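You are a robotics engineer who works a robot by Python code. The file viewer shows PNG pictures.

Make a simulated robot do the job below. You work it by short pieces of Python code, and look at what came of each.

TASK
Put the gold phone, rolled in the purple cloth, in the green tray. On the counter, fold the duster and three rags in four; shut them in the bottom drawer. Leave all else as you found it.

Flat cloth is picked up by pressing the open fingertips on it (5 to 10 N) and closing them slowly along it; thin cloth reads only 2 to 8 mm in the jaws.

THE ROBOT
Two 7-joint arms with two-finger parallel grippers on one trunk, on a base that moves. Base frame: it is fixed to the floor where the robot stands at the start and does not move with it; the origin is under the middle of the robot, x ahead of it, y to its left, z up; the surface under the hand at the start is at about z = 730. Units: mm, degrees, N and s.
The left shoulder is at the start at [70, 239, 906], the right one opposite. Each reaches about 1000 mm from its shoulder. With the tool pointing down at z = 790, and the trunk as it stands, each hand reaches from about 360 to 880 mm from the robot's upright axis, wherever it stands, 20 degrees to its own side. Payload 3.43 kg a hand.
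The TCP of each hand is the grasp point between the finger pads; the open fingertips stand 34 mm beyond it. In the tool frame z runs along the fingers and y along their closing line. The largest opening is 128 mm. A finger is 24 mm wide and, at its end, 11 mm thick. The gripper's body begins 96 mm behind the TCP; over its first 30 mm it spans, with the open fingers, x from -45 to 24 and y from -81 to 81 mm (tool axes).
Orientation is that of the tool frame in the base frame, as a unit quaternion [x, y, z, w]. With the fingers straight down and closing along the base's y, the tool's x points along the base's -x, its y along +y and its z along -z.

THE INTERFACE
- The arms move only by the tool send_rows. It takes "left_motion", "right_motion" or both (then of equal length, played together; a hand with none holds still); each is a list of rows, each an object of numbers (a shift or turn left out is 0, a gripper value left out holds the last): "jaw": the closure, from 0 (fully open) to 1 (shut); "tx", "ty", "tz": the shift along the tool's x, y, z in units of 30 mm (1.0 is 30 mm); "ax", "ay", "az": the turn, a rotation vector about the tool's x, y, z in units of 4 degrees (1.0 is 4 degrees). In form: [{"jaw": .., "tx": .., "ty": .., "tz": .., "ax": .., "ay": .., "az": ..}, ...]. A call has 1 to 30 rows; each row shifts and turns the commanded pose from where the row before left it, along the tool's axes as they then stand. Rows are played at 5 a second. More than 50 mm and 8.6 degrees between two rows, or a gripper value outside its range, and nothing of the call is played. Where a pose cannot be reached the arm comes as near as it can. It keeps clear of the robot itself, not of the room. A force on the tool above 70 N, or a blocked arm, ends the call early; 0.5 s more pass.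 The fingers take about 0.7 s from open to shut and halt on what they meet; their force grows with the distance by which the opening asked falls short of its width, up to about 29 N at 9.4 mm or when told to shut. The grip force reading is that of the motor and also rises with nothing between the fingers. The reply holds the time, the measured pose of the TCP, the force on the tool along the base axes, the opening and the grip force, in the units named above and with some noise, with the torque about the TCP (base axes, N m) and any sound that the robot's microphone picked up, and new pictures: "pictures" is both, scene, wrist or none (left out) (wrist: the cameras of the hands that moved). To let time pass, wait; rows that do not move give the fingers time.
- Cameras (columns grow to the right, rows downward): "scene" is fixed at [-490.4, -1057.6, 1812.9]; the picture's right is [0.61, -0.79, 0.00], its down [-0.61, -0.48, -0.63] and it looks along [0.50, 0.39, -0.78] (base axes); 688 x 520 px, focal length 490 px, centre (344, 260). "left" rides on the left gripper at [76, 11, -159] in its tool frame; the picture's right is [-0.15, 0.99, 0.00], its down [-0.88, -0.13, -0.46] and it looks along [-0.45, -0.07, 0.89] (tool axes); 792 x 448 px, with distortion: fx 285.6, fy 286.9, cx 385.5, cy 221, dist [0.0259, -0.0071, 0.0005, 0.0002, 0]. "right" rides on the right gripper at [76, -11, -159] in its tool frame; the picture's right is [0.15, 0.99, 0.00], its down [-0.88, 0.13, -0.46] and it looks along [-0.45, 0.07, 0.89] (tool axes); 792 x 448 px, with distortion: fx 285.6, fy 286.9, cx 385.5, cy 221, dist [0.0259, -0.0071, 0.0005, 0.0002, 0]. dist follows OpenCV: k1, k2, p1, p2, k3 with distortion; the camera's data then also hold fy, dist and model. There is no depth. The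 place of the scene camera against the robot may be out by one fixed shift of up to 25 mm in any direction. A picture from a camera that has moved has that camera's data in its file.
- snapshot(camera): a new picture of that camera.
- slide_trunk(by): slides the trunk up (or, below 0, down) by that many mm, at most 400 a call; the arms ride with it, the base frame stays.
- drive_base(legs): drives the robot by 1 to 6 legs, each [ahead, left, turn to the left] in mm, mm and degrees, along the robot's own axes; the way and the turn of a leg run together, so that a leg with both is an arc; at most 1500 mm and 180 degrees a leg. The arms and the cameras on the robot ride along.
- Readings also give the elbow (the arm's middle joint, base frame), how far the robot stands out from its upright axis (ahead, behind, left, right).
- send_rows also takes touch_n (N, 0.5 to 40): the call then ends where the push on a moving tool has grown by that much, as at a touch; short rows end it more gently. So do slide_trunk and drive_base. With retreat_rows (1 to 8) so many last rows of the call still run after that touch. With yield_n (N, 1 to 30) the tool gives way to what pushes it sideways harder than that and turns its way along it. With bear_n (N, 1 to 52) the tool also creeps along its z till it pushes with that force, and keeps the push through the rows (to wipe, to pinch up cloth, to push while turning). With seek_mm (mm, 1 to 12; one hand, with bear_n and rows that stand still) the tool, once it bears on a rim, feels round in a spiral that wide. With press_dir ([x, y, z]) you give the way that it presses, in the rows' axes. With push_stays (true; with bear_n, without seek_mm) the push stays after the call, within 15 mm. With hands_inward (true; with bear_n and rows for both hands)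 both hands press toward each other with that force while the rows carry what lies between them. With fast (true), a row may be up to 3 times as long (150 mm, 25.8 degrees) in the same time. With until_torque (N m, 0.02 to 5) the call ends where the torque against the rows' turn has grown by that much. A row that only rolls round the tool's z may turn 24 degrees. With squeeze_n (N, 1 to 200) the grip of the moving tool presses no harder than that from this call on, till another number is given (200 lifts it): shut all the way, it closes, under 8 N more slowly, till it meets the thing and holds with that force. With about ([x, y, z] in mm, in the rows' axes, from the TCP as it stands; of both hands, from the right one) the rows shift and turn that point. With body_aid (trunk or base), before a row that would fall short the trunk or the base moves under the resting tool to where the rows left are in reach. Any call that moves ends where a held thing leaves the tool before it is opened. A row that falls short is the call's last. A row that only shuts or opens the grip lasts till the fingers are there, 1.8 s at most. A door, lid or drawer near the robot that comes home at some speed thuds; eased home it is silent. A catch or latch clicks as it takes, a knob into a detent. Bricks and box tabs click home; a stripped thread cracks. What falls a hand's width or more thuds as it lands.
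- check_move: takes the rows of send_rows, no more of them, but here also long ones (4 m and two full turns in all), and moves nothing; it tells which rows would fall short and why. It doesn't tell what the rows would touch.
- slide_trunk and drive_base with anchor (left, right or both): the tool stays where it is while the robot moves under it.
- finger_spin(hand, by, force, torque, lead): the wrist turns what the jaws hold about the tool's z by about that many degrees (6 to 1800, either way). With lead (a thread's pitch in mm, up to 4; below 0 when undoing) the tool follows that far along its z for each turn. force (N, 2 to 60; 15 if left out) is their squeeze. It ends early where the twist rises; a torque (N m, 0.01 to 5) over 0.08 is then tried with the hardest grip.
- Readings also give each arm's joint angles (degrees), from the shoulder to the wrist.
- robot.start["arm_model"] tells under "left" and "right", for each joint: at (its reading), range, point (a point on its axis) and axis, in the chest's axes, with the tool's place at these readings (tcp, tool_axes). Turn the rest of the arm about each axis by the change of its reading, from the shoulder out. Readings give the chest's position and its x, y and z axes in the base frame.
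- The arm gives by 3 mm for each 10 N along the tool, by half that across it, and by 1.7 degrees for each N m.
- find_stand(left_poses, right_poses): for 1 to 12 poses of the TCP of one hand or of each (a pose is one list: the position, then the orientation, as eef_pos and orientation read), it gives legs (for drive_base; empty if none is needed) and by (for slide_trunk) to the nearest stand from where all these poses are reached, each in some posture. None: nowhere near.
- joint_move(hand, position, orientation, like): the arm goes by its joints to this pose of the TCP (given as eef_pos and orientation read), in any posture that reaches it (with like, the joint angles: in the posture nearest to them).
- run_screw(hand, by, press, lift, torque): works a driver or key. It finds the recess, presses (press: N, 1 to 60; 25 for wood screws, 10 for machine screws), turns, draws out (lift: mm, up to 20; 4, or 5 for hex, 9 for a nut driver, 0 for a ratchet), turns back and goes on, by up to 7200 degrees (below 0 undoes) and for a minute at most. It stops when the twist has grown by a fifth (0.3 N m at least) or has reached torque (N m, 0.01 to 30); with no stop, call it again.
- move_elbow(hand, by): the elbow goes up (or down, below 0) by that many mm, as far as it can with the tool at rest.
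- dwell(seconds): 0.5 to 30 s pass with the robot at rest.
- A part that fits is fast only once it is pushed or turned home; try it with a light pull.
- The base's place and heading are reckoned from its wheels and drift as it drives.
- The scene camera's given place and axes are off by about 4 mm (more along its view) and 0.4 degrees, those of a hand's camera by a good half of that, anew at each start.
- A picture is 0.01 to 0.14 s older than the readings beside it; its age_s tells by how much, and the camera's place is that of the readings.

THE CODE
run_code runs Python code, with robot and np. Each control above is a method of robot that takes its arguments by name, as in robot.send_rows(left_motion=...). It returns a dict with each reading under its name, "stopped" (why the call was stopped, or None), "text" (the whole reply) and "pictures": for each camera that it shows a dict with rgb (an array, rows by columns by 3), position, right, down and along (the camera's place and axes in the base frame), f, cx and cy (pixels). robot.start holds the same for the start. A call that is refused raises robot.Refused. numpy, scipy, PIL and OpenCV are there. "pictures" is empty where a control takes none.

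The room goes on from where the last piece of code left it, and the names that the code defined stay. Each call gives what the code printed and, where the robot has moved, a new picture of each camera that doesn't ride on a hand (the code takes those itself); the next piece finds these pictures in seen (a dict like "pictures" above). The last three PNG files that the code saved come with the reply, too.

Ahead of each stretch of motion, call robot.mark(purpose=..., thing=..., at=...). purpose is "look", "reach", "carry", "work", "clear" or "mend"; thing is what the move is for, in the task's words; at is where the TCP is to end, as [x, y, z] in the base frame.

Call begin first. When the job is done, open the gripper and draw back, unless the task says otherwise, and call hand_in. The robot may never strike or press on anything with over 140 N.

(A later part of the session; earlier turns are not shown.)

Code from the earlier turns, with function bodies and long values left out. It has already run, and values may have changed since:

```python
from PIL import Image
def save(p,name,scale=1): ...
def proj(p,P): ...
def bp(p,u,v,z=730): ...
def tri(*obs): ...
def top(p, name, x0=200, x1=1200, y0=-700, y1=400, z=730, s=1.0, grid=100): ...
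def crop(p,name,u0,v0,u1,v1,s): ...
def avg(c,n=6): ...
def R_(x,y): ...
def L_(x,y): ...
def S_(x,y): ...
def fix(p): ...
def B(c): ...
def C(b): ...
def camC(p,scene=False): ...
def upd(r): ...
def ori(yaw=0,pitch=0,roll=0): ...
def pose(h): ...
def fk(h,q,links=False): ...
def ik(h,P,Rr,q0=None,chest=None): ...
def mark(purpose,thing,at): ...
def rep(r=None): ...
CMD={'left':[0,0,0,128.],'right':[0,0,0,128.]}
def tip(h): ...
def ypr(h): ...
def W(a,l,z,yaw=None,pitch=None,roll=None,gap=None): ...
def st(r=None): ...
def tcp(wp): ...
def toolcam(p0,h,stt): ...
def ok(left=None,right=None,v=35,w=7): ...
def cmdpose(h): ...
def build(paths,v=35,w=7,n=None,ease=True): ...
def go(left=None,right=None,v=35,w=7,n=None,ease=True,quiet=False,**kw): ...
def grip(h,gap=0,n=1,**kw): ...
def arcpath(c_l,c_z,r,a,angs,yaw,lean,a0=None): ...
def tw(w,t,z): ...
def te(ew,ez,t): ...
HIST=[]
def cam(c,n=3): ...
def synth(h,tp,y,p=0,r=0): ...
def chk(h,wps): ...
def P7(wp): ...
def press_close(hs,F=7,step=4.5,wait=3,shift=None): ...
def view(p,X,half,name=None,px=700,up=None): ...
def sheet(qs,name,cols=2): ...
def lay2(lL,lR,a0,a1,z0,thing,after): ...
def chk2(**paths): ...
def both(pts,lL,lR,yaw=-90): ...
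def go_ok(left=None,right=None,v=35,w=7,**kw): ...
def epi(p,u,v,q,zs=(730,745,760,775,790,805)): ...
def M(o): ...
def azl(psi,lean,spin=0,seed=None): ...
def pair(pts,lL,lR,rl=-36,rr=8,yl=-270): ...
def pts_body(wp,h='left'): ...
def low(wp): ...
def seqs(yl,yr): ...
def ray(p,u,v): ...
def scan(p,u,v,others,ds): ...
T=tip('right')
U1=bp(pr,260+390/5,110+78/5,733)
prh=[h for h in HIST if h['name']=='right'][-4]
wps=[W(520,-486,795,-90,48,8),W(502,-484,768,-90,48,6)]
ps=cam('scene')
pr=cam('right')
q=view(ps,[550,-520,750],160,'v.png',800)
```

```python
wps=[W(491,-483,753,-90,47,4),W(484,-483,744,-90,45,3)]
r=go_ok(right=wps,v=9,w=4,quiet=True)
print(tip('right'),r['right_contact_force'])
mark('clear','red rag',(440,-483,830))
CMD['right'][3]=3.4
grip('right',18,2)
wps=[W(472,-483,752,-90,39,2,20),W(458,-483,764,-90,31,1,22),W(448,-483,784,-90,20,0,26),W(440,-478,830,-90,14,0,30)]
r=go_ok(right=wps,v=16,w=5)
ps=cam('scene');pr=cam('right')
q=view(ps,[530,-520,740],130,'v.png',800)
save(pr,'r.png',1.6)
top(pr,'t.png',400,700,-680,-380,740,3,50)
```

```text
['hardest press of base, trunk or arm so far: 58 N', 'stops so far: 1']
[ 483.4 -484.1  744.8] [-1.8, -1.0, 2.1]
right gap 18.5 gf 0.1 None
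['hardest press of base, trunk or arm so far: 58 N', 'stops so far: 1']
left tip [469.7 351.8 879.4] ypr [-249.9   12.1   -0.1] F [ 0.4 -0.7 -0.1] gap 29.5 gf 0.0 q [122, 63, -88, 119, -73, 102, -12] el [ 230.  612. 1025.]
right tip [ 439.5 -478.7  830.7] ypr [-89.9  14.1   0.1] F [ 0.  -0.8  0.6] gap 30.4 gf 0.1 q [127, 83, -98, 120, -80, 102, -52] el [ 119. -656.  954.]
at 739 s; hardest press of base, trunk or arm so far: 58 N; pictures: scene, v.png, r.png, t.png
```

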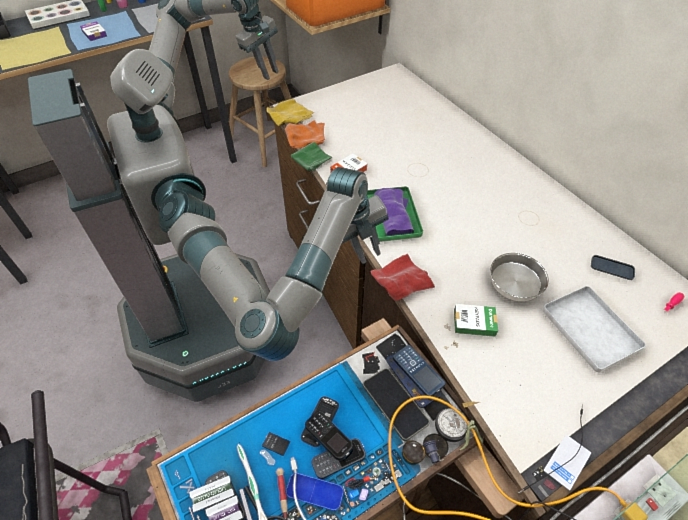

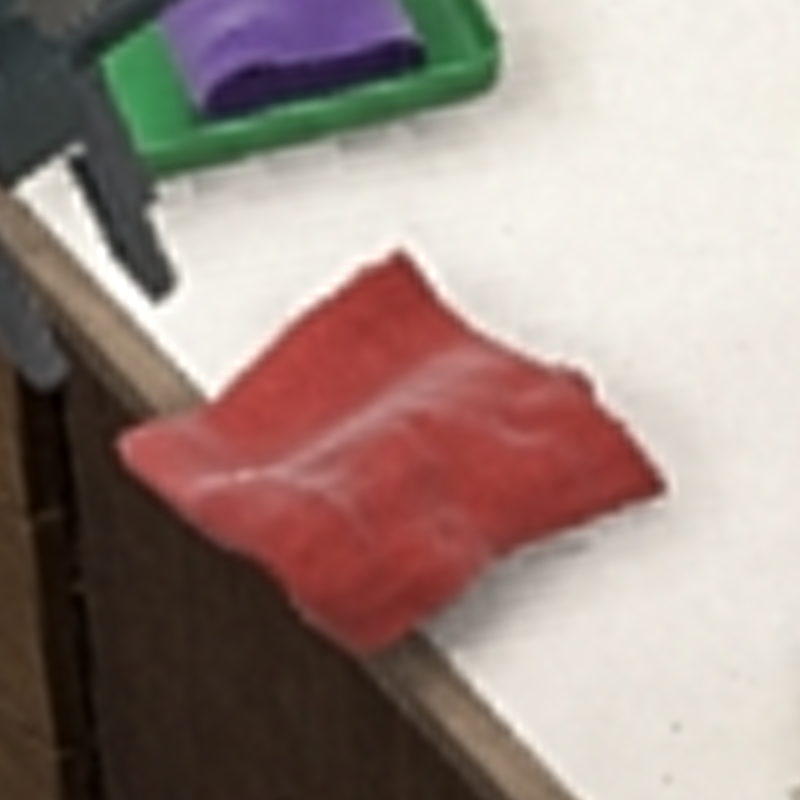

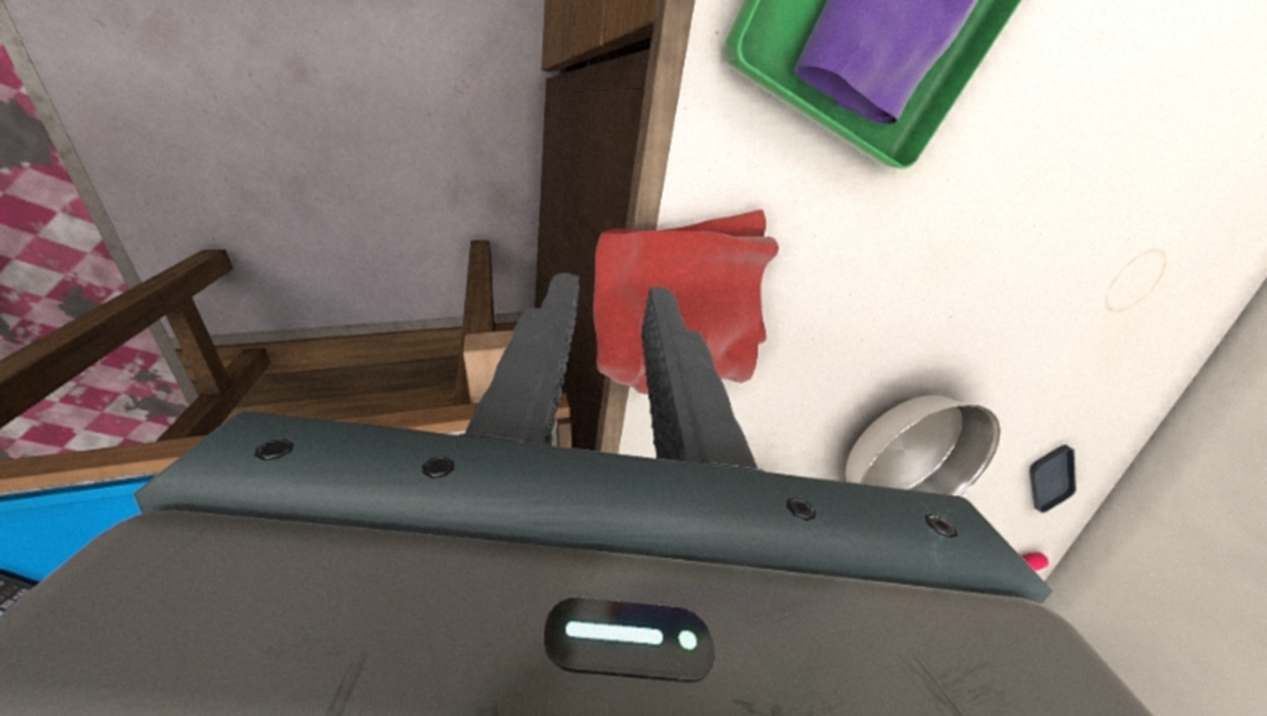

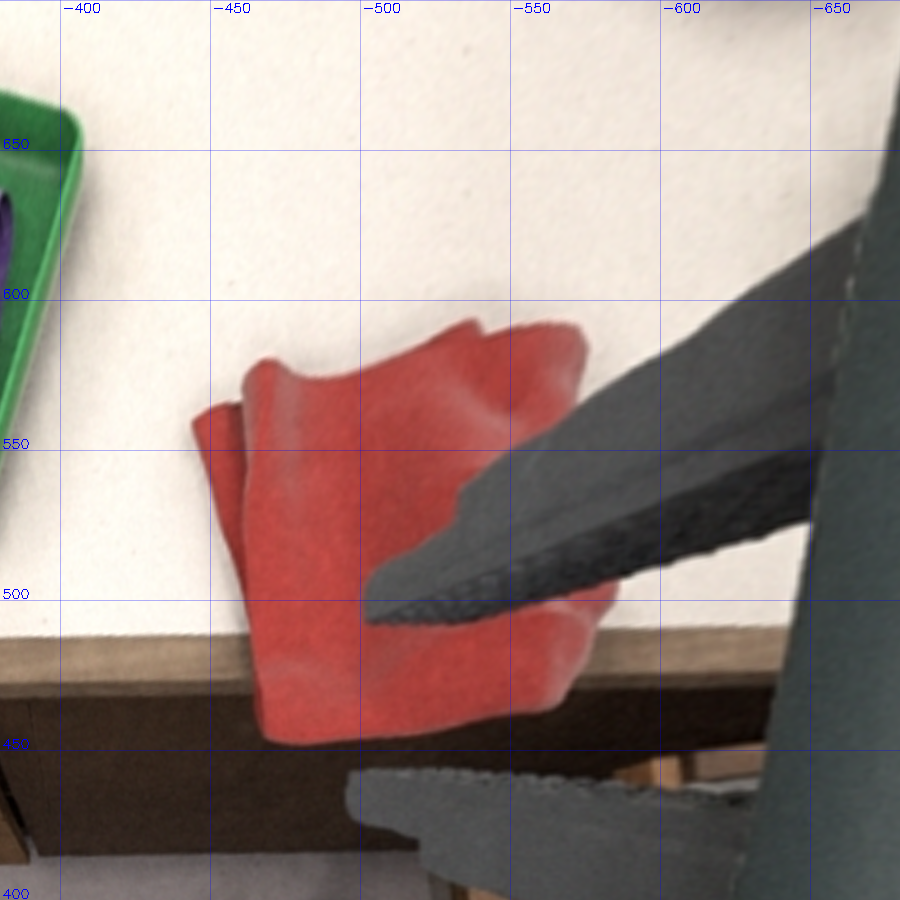

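```python
mark('reach','bottom drawer',(426,0,486))
r=upd(robot.drive_base(legs=[[-200,0,0]]))
print([x for x in r['text'].split('\n') if x.startswith(('robot x','stands'))],r['stopped'])
st()
for h in('left','right'): CMD[h][:3]=list(ypr(h))
print(CMD)
wps=[W(275,260,800,-258,22,0,28),W(295,120,660,-266,38,0,26),W(335,20,565,-270,50,0,26)]
print(chk2(left=wps+[W(452,0,464,-270,50,0),W(330,0,464,-270,50,0),W(200,0,464,-270,50,0),W(150,0,464,-270,50,0)]))
```

```text
['robot x, y, heading: [-210.6, 104.9, -25.8]', 'stands out: [540.0, 300.0, 680.0, 740.0]'] None
left tip [258.  351.6 879.8] ypr [-249.7   12.1   -0.1] F [ 0.4 -0.  -0.2] gap 29.5 gf 0.0 q [122, 63, -88, 119, -73, 102, -12] el [  17.  610. 1025.]
right tip [ 231.3 -478.9  831. ] ypr [-89.7  14.2   0.2] F [ 0.2 -0.8  1. ] gap 30.4 gf 0.1 q [127, 83, -98, 120, -80, 102, -52] el [ -88. -658.  954.]
{'left': [np.float64(-249.72160569815122), np.float64(12.061266363689667), np.float64(-0.09862083085548666), np.float64(30.0)], 'right': [np.float64(-89.68836140593727), np.float64(14.151197143577845), np.float64(0.18760183554736917), np.float64(30.0)]}
every row is in reach
at 741 s; hardest press of base, trunk or arm so far: 58 N; pictures: scene
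```

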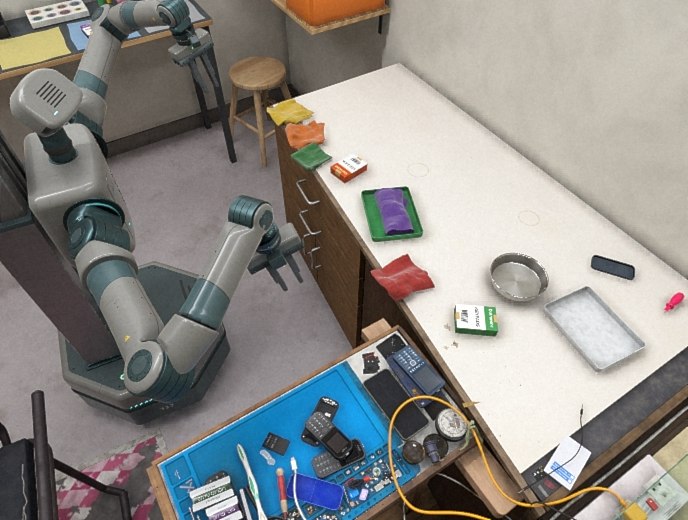

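```python
mark('reach','bottom drawer handle',(426,0,486))
r=go_ok(left=wps,v=40,w=6)
pl1=cam('left');save(pl1,'l.png',1.6)
ps=cam('scene')
```

```text
['hardest press of base, trunk or arm so far: 58 N', 'stops so far: 1']
left tip [336.   21.8 564.2] ypr [-270.    50.     0.2] F [ 1.2 -0.1  1. ] gap 26.5 gf 0.1 q [84, 13, -115, 128, -155, 99, 31] el [251. 318. 849.]
right tip [ 231.8 -479.4  830.4] ypr [-89.7  14.2   0.2] F [-0.1 -0.6  0.9] gap 30.4 gf 0.1 q [127, 83, -98, 120, -80, 102, -52] el [ -88. -658.  955.]
at 745 s; hardest press of base, trunk or arm so far: 58 N; pictures: scene, l.png
```

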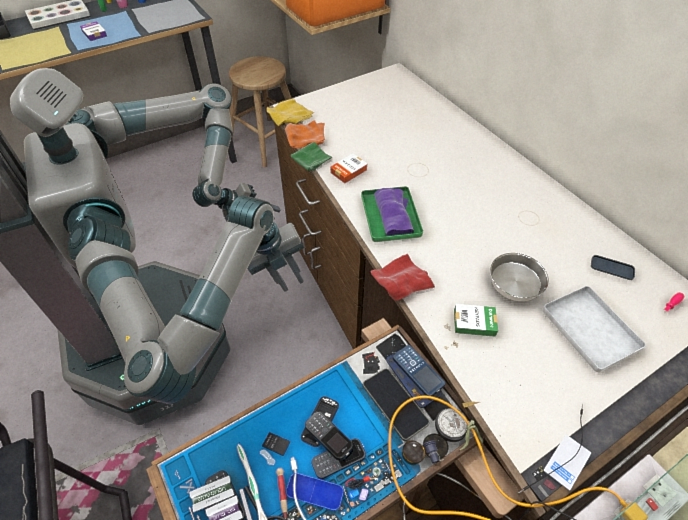

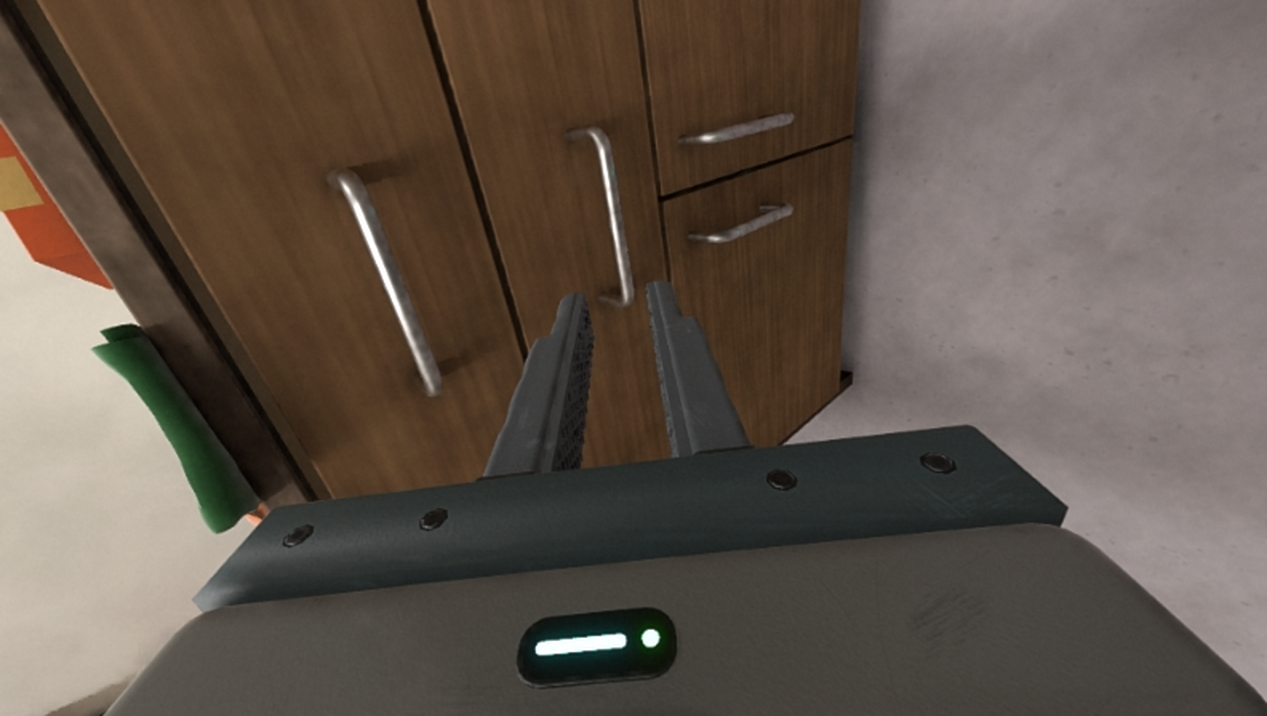

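```python
r=go_ok(left=[W(398,2,510,-270,50,0,26)],v=22,w=6)
pl2=cam('left');save(pl2,'l.png',1.6)
a=crop(pl1,None,330,60,450,210,6);b=crop(pl2,None,320,50,470,280,4)
im=Image.new('RGB',(a.width+b.width,max(a.height,b.height)));im.paste(a,(0,0));im.paste(b,(a.width,0));im.save('v.png')
```

```text
['hardest press of base, trunk or arm so far: 58 N', 'stops so far: 1']
left tip [398.1   2.5 510.2] ypr [-270.    50.1    0.2] F [ 0.2 -0.6  0.7] gap 26.5 gf 0.1 q [81, 12, -118, 113, -158, 88, 28] el [250. 305. 826.]
right tip [ 231.7 -479.5  830.4] ypr [-89.7  14.2   0.2] F [-0.  -0.9  0.7] gap 30.4 gf 0.0 q [127, 83, -98, 120, -80, 102, -52] el [ -88. -658.  954.]
at 747 s; hardest press of base, trunk or arm so far: 58 N; pictures: scene, l.png, v.png
```

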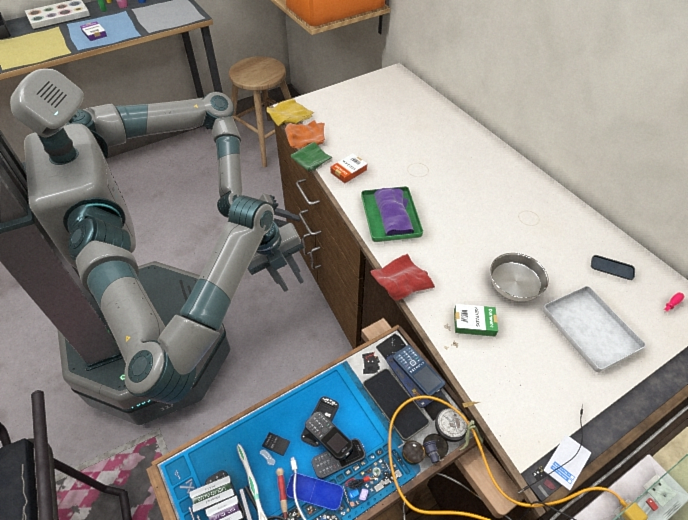

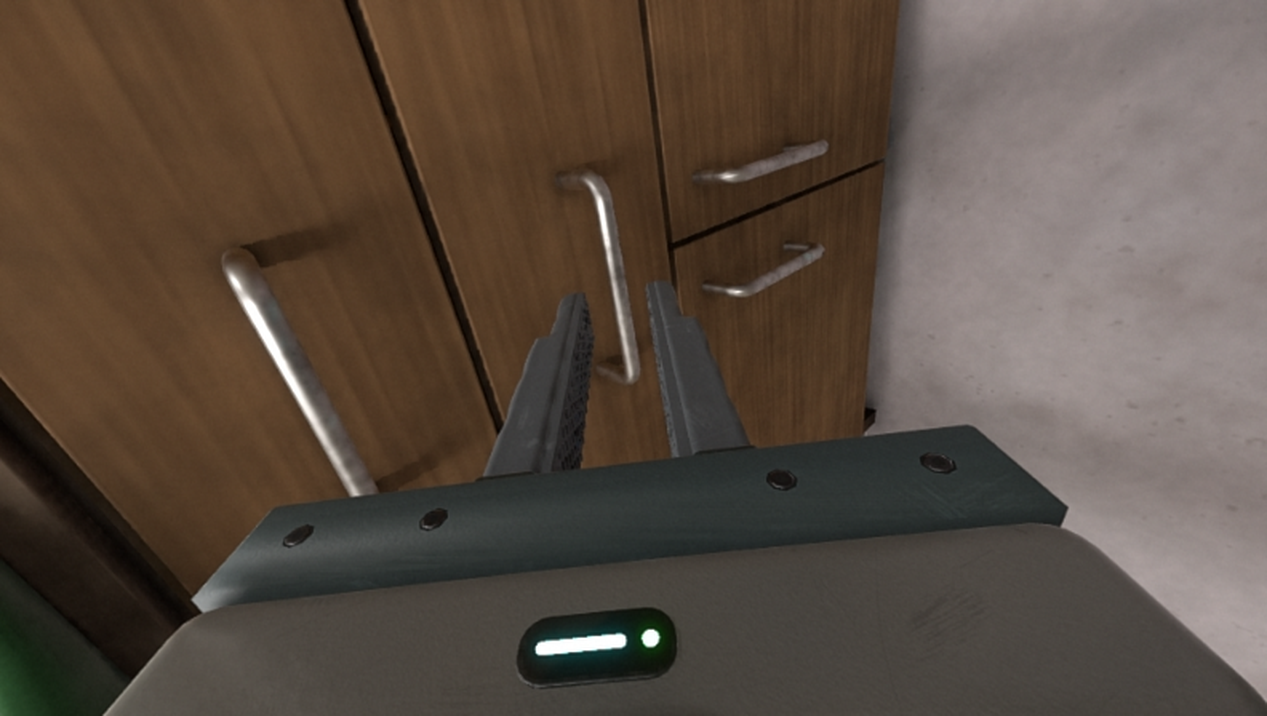

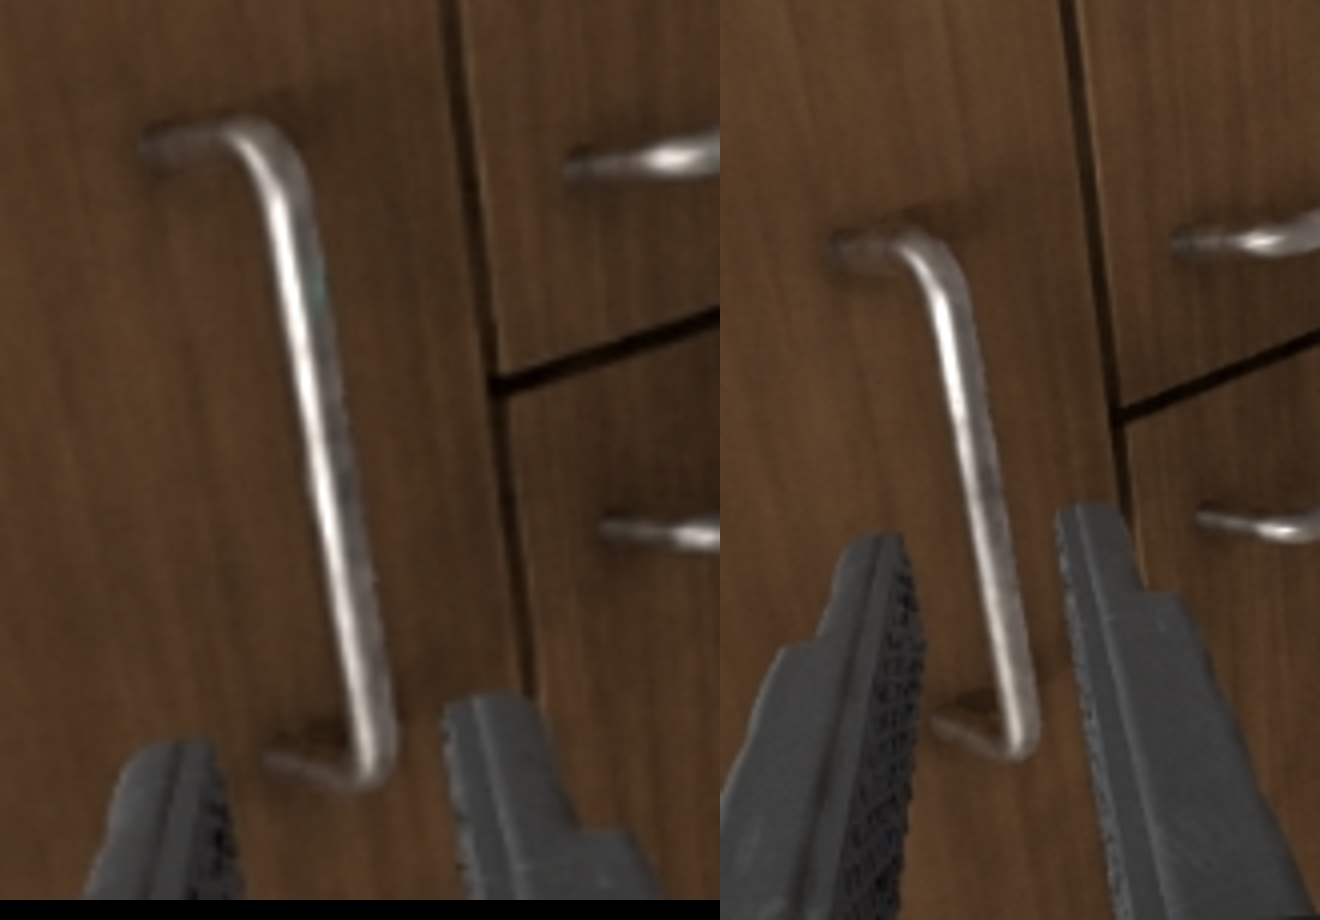

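```python
f1=lambda x,y:(pl1,330+x/6-.5,60+y/6-.5)
f2=lambda x,y:(pl2,320+(x-720)/4-.5,50+y/4-.5)
print('seam T',tri(f1(492,385),f2(1120,415)))
print('left corner',tri(f1(374,775),f2(1020,745)))
print('right bend',tri(f1(268,152),f2(928,258)))
print('left foot',tri(f1(278,760),f2(942,718)))
print('right foot',tri(f1(155,148),f2(845,250)))
print('top handle right',tri((pl1,345/1.6,180/1.6),(pl2,238/1.6,264/1.6)))
print('door bottom',tri((pl1,853/1.6,136/1.6),(pl2,883/1.6,160/1.6)))
def on_a(p,u,v,a):
    d=ray(p,u,v);return p['position']+d*(a-p['position'][0])/d[0]
for A in (441,445,450,455):
    print(A,on_a(*f2(950,310),A),on_a(*f2(1012,680),A),on_a(*f1(295,250),A),on_a(*f1(365,670),A))
for A in(473,480): print(A,'seam',on_a(pl2,352/1.6,0,A),on_a(pl2,498/1.6,425/1.6,A),on_a(pl2,643/1.6,0,A),on_a(*f2(1120,415),A))
```

```text
seam T (array([467.8,   6.1, 405.2]), [0.6518686639850956, 0.8178238669731618])
left corner (array([443. ,  68.3, 474.4]), [0.04749742327165811, 0.014160122924590601])
right bend (array([448.1, -48.2, 474. ]), [0.48886831468979874, 0.5616723693081355])
left foot (array([475.7,  71.1, 474.8]), [0.05124800790653475, 0.013583568820451425])
right foot (array([473.8, -51.1, 478.8]), [0.6157587460610551, 0.8304295069972688])
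top handle right (array([455.5, -49.9, 629.1]), [0.7987748170751271, 1.0654906007524754])
door bottom (array([478.9,   8.6,  62.5]), [0.7068475619419484, 0.8176563840777101])
441 [441.  -38.5 476.3] [441.   48.8 475.3] [441.  -32.3 476.2] [441.   45.6 474.3]
445 [445.  -37.7 473.3] [445.   51.4 472.3] [445.  -31.9 473.1] [445.   47.2 471.2]
450 [450.  -36.8 469.6] [450.   54.5 468.5] [450.  -31.4 469.2] [450.   49.2 467.2]
455 [455.  -35.8 465.8] [455.   57.7 464.7] [455.  -30.9 465.3] [455.   51.2 463.3]
473 seam [ 473.  -130.1  556.3] [473.   72.1 554.7] [ 473.  -130.5  402.8] [473.    8.  398.9]
480 seam [ 480.  -131.8  554.2] [480.   76.7 552.6] [ 480.  -132.1  396.1] [480.   10.6 392. ]
at 747 s; hardest press of base, trunk or arm so far: 58 N; pictures: none, as the robot has not moved
```

```python
mark('reach','bottom drawer handle',(427.5,10,487))
r=go_ok(left=[W(453.5,10,465.4,-270,50,0,26)],v=14,w=6,touch_n=8)
print(r['stopped'])
if not r['stopped']:
    mark('work','bottom drawer',(177,10,487))
    r=grip('left',0,2)
    st()
    pl=cam('left');save(pl,'l.png',1.6)
```

```text
['hardest press of base, trunk or arm so far: 58 N', 'stops so far: 1']
left tip [453.7   9.9 465.4] ypr [-269.9   49.9   -0.1] F [ 0.1 -0.   1.5] gap 26.5 gf 0.2 q [78, 12, -118, 101, -161, 77, 25] el [244. 307. 805.]
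right tip [ 231.7 -479.5  830.3] ypr [-89.7  14.2   0.2] F [ 0.1 -0.8  0.9] gap 30.4 gf 0.0 q [127, 83, -98, 120, -80, 102, -52] el [ -88. -658.  954.]
None
left gap 9.8 gf 28.6 None
left tip [453.8   9.9 466. ] ypr [-269.2   50.2   -0.2] F [1.  1.1 3.1] gap 9.8 gf 28.6 q [78, 12, -118, 101, -161, 77, 26] el [243. 308. 803.]
right tip [ 231.8 -479.3  830.4] ypr [-89.7  14.2   0.2] F [-0.  -0.7  0.7] gap 30.4 gf 0.0 q [127, 83, -98, 120, -80, 102, -52] el [ -88. -658.  954.]
at 751 s; hardest press of base, trunk or arm so far: 58 N; pictures: scene, l.png
```

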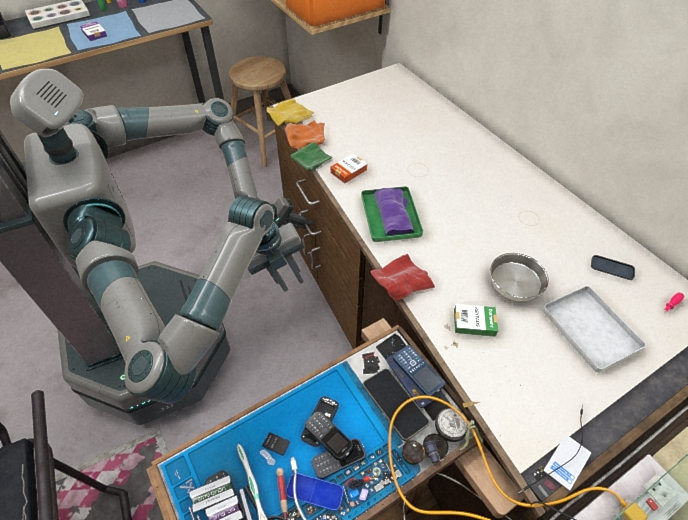

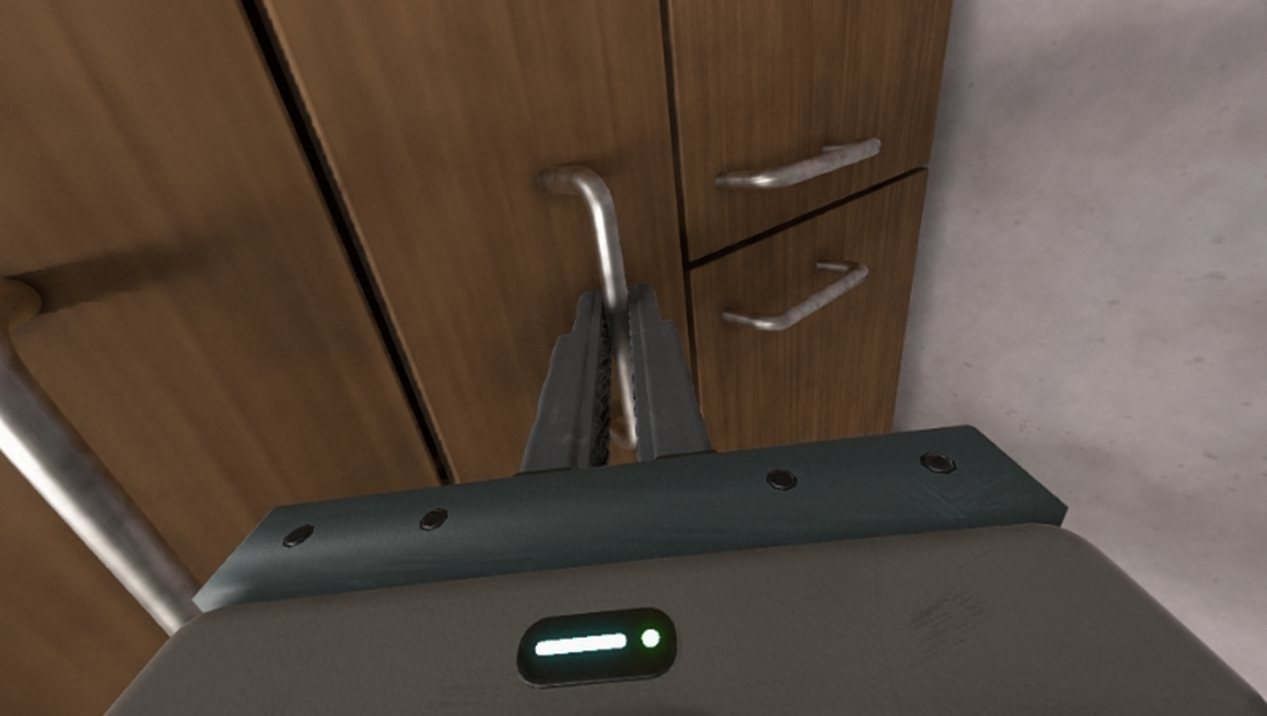

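```python
CMD['left']=[-269.3,50.1,-0.1,0]
print(chk2(left=[W(400,9,466,-269.3,50,0),W(300,7.5,466,-269.3,50,0),W(200,6,466,-269.3,50,0),W(150,5,466,-269.3,50,0)]))
r=go_ok(left=[W(404,9.2,466,-269.3,50.1,-0.1,0)],v=8,w=6,yield_n=8)
print(r['stopped'],r['text'][-300:])
pl=cam('left');save(pl,'l.png',1.6)
```

```text
every row is in reach
['hardest press of base, trunk or arm so far: 58 N', 'stops so far: 1']
left tip [404.8   8.8 466. ] ypr [-269.3   50.2   -0.3] F [ 4.2 -3.5  0.7] gap 9.8 gf 28.9 q [76, 12, -118, 108, -163, 85, 28] el [240. 311. 791.]
right tip [ 231.8 -479.5  830.2] ypr [-89.7  14.2   0.2] F [ 0.6 -0.5  0.9] gap 30.4 gf 0.1 q [127, 83, -98, 120, -80, 102, -52] el [ -88. -658.  954.]
None up): [-387.0, 553.0]
robot x, y, heading: [-210.8, 104.9, -25.8]
stands out: [650.0, 300.0, 370.0, 740.0]
chest position: [-208.0, 103.2, 906.4]
chest axes: [[0.9006, -0.4347, -0.0036], [0.4347, 0.9006, 0.0021], [0.0023, -0.0034, 1.0]]
hardest press of base, trunk or arm so far: 58 N
stops so far: 1
at 753 s; hardest press of base, trunk or arm so far: 58 N; pictures: scene, l.png
```

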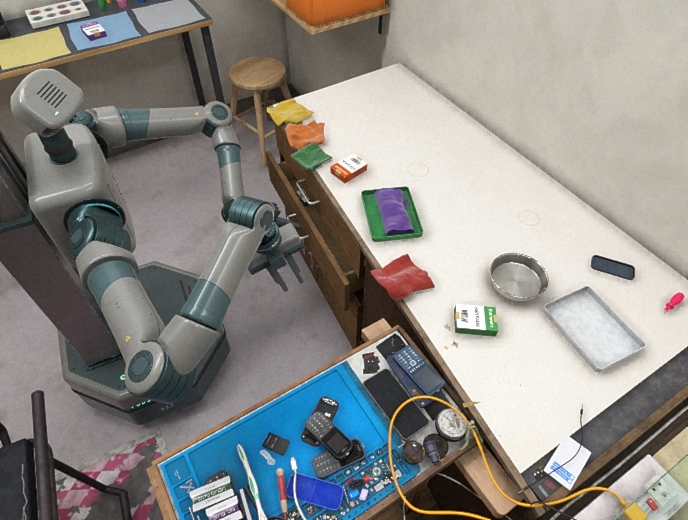

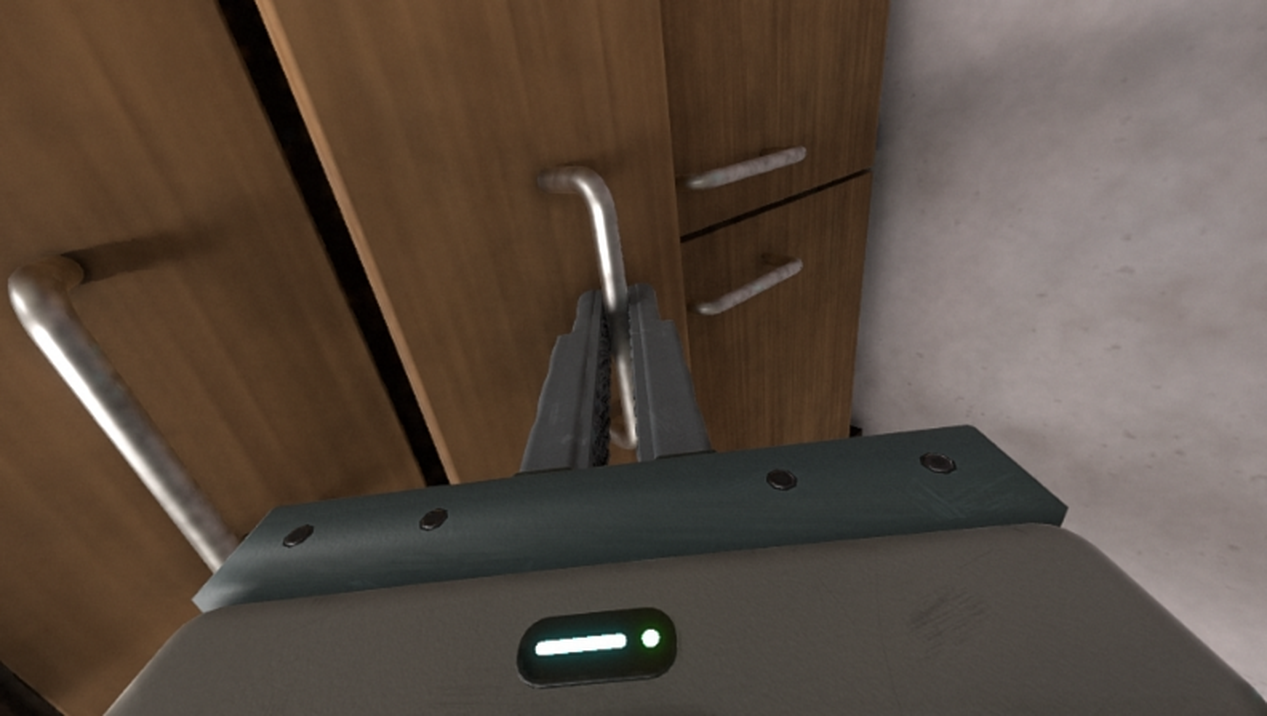

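```python
r=go_ok(left=[W(204,3.5,466,-269.2,50.1,-0.1,0)],v=13,w=6,yield_n=8)
print(r['stopped'])
pl=cam('left');save(pl,'l.png',1.6)
ps=cam('scene');q=view(ps,[350,-50,500],450,'v.png',900)
```

```text
['hardest press of base, trunk or arm so far: 58 N', 'stops so far: 1']
left tip [205.3   4.6 466. ] ypr [-268.7   50.1    0.1] F [ 4.4 -2.1 -2.6] gap 9.8 gf 29.2 q [69, 2, -128, 130, -165, 116, 46] el [226. 236. 734.]
right tip [ 231.9 -479.6  830.2] ypr [-89.7  14.2   0.2] F [ 0.3 -0.5  0.6] gap 30.4 gf 0.0 q [127, 83, -98, 120, -80, 102, -52] el [ -88. -658.  955.]
None
at 757 s; hardest press of base, trunk or arm so far: 58 N; pictures: scene, l.png, v.png
```

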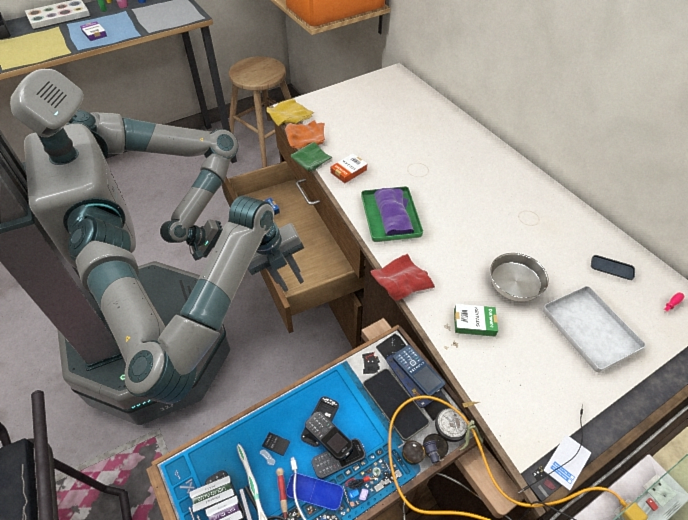

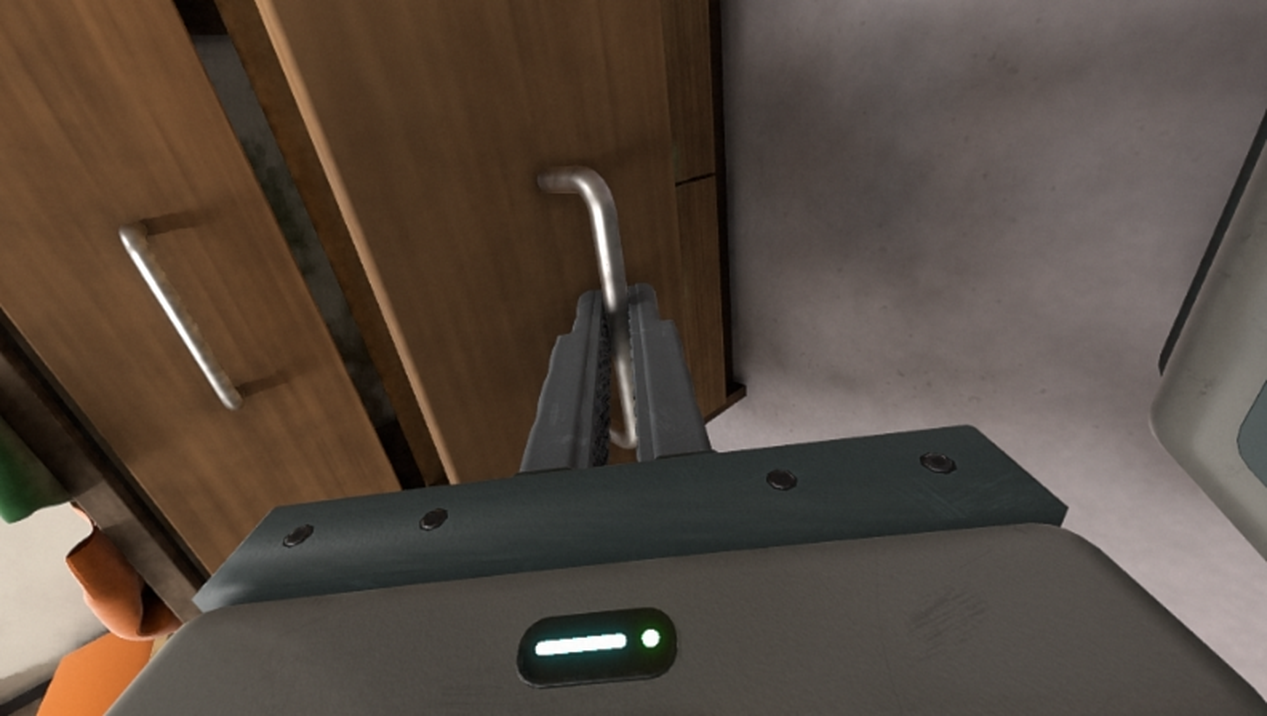

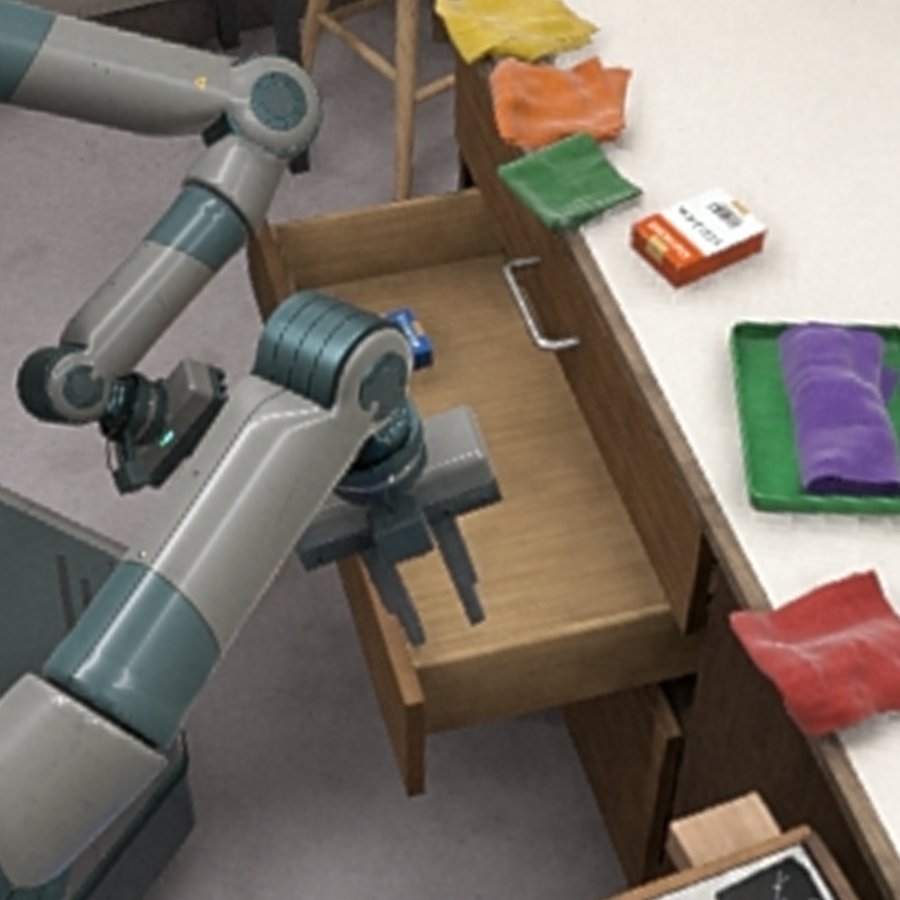

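```python
pr=cam('right');save(pr,'r.png',1.6)
def on_l(p,u,v,l):
    d=ray(p,u,v);return p['position']+d*(l-p['position'][1])/d[1]
print('front top right corner',on_a(q,407,703,226),on_a(q,425,700,244))
print('front bottom right',on_a(q,407,795,226))
print('front top left',on_a(q,252,228,226))
print('side top right',bp(q,415,668,520),bp(q,668,605,520),bp(q,415,668,500),bp(q,668,605,500))
print('left wall top',bp(q,278,228,520),bp(q,478,190,520),'floor line',bp(q,297,288,420),bp(q,505,255,420))
print('box',bp(q,432,362,420),bp(q,412,310,440))
top(ps,'t.png',150,550,-450,450,420,1.3,100)
```

```text
front top right corner [ 226.  -352.1  531.8] [ 244.  -344.6  518.5]
front bottom right [ 226.  -340.4  362.8]
front top left [226.  321.7 512.5]
side top right [ 244.2 -310.5  520. ] [ 484.1 -306.2  520. ] [ 247.6 -296.8  500. ] [ 491.3 -292.5  500. ]
left wall top [252.7 305.  520. ] [485.3 307.5 520. ] floor line [269.2 311.6 420. ] [517.8 300.7 420. ]
box [387.2 151.9 420. ] [382.4 218.6 440. ]
at 757 s; hardest press of base, trunk or arm so far: 58 N; pictures: r.png, t.png
```

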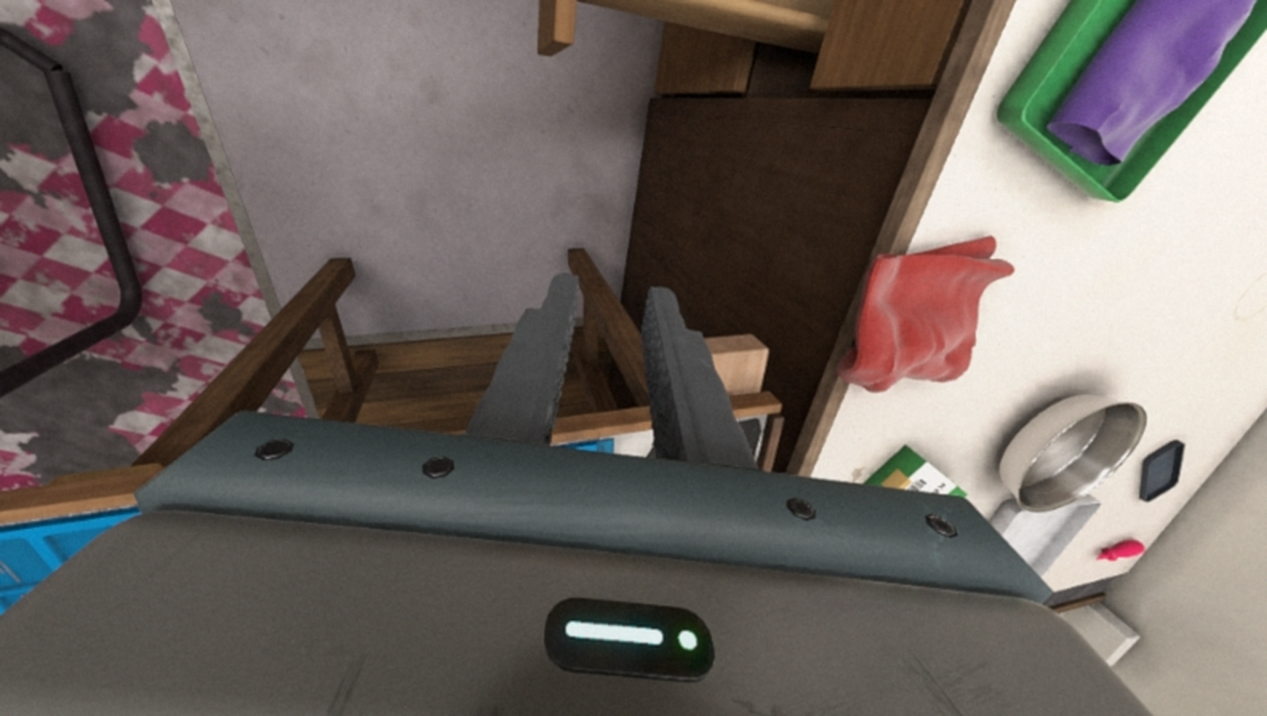

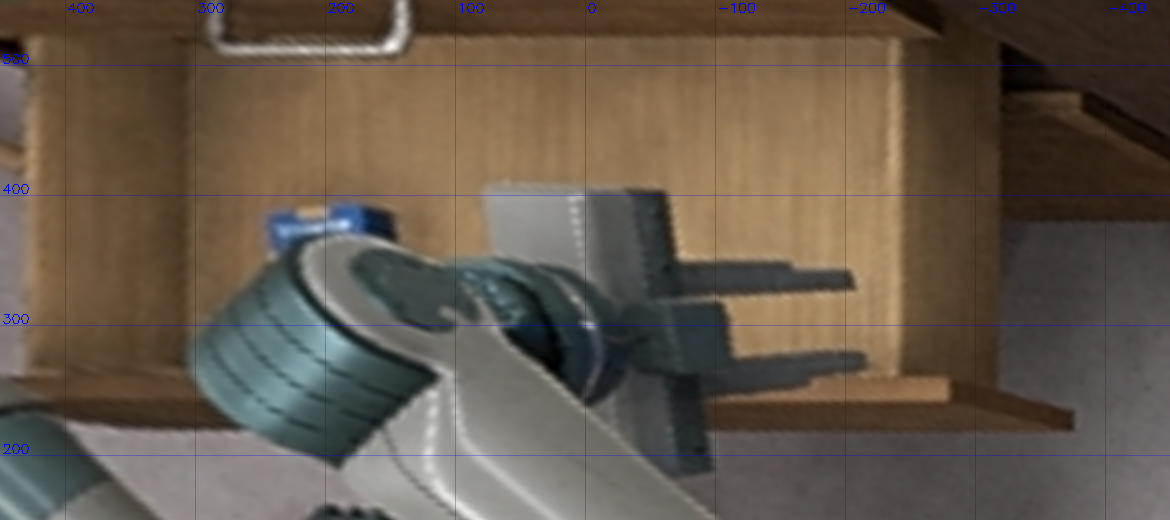

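```python
print(pl['position'])
for uv in [(228,38),(300,200),(396,418),(190,35),(375,425)]:
    print(uv,[np.round(bp(pl,uv[0]/1.6,uv[1]/1.6,z)).tolist() for z in (500,520,530)])
crop(pl,'l.png',90,0,330,320,4)
print(chk2(left=[W(170,4,466,-268.8,44,0),W(130,3.5,466,-268.8,38,0)]))
print(chk2(left=[W(170,4,466,-268.8,50,0),W(130,3.5,466,-268.8,50,0)]))
```

```text
[ 51.4 -74.7 582.3]
(228, 38) [[862.0, -214.0, 500.0], [665.0, -180.0, 520.0], [567.0, -163.0, 530.0]]
(300, 200) [[843.0, -27.0, 500.0], [651.0, -39.0, 520.0], [554.0, -45.0, 530.0]]
(396, 418) [[805.0, 319.0, 500.0], [622.0, 224.0, 520.0], [531.0, 176.0, 530.0]]
(190, 35) [[1465.0, -324.0, 500.0], [1121.0, -263.0, 520.0], [950.0, -233.0, 530.0]]
(375, 425) [[1282.0, 562.0, 500.0], [983.0, 407.0, 520.0], [833.0, 330.0, 530.0]]
every row is in reach
every row is in reach
at 757 s; hardest press of base, trunk or arm so far: 58 N; pictures: scene, l.png
```

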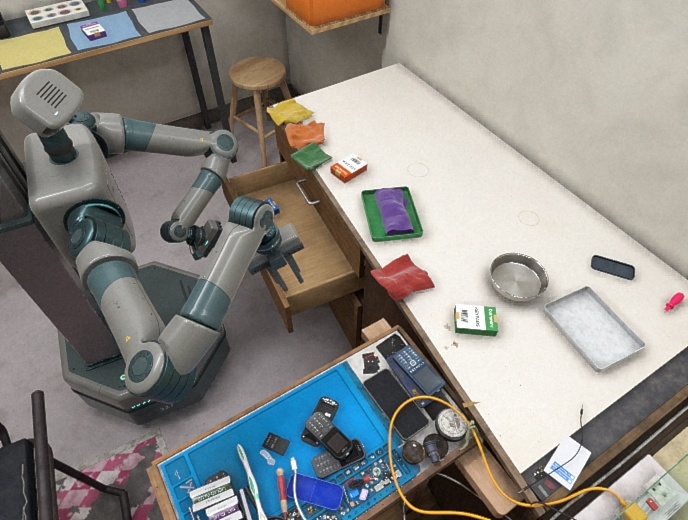

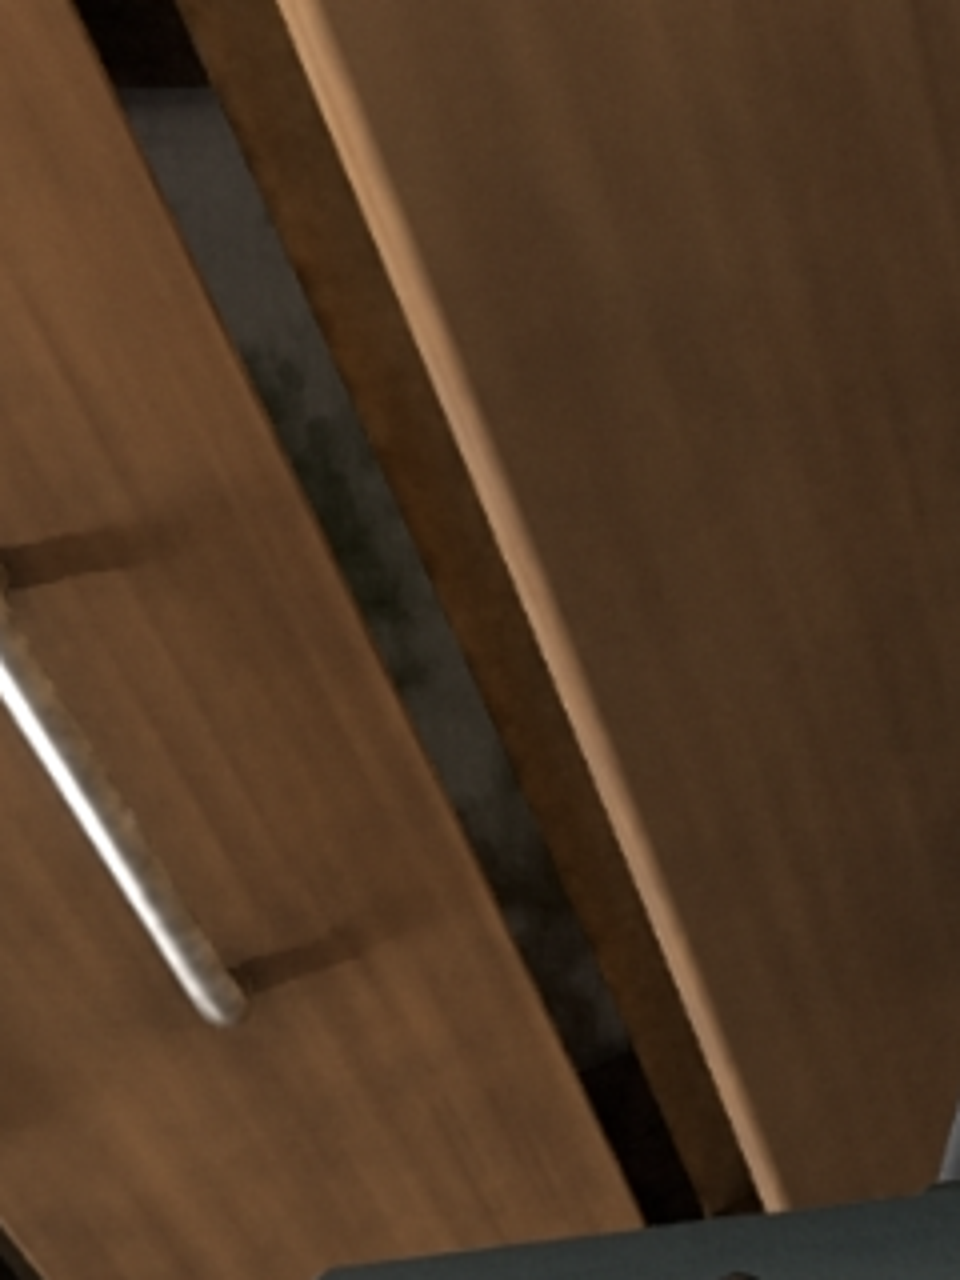

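```python
T=tip('left');p0=np.radians(50.1)
bar=T-15*np.array([np.sin(p0),0,-np.cos(p0)]);print(bar)
def onbar(b,p,yaw=-268.8,gap=0):
    t=np.array(b)+15*np.array([np.sin(np.radians(p)),0,-np.cos(np.radians(p))]);return W(*t,yaw,p,0,gap)
CMD['left']=[-268.7,50.1,0.1,0]
wps=[onbar(bar+[-43,-0.9,0],42),onbar(bar+[-86,-1.8,0],34)]
mark('work','bottom drawer',(97,3,491))
r=go_ok(left=wps,v=8,w=3,touch_n=14)
print(r['stopped'])
pl=cam('left');save(pl,'l.png',1.6)
```

```text
[193.8   4.6 475.6]
left off target by [55.4  1.   1.3]
['hardest press of base, trunk or arm so far: 58 N', 'stops so far: 1', "stopped in row 8 (left hand): the force on the tool changed by as much as was asked; the commanded pose now lies on the row's line, as far along as the tool got"]
STOPPED stopped in row 8 (left hand): the force on the tool changed by as much as was asked; the commanded pose now lies on the row's line, as far along as the tool got
left tip [171.6   3.8 464.5] ypr [-268.7   43.4   -0.1] F [ 4.6 -0.4  0.3] gap 9.8 gf 28.8 q [76, -4, -132, 133, -153, 110, 59] el [240. 194. 779.]
right tip [ 231.4 -479.5  830.5] ypr [-89.7  14.2   0.2] F [ 0.1 -0.4  1. ] gap 30.4 gf 0.0 q [127, 83, -98, 120, -80, 102, -52] el [ -88. -658.  954.]
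stopped in row 8 (left hand): the force on the tool changed by as much as was asked; the commanded pose now lies on the row's line, as far along as the tool got
at 760 s; hardest press of base, trunk or arm so far: 58 N; pictures: scene, l.png
```

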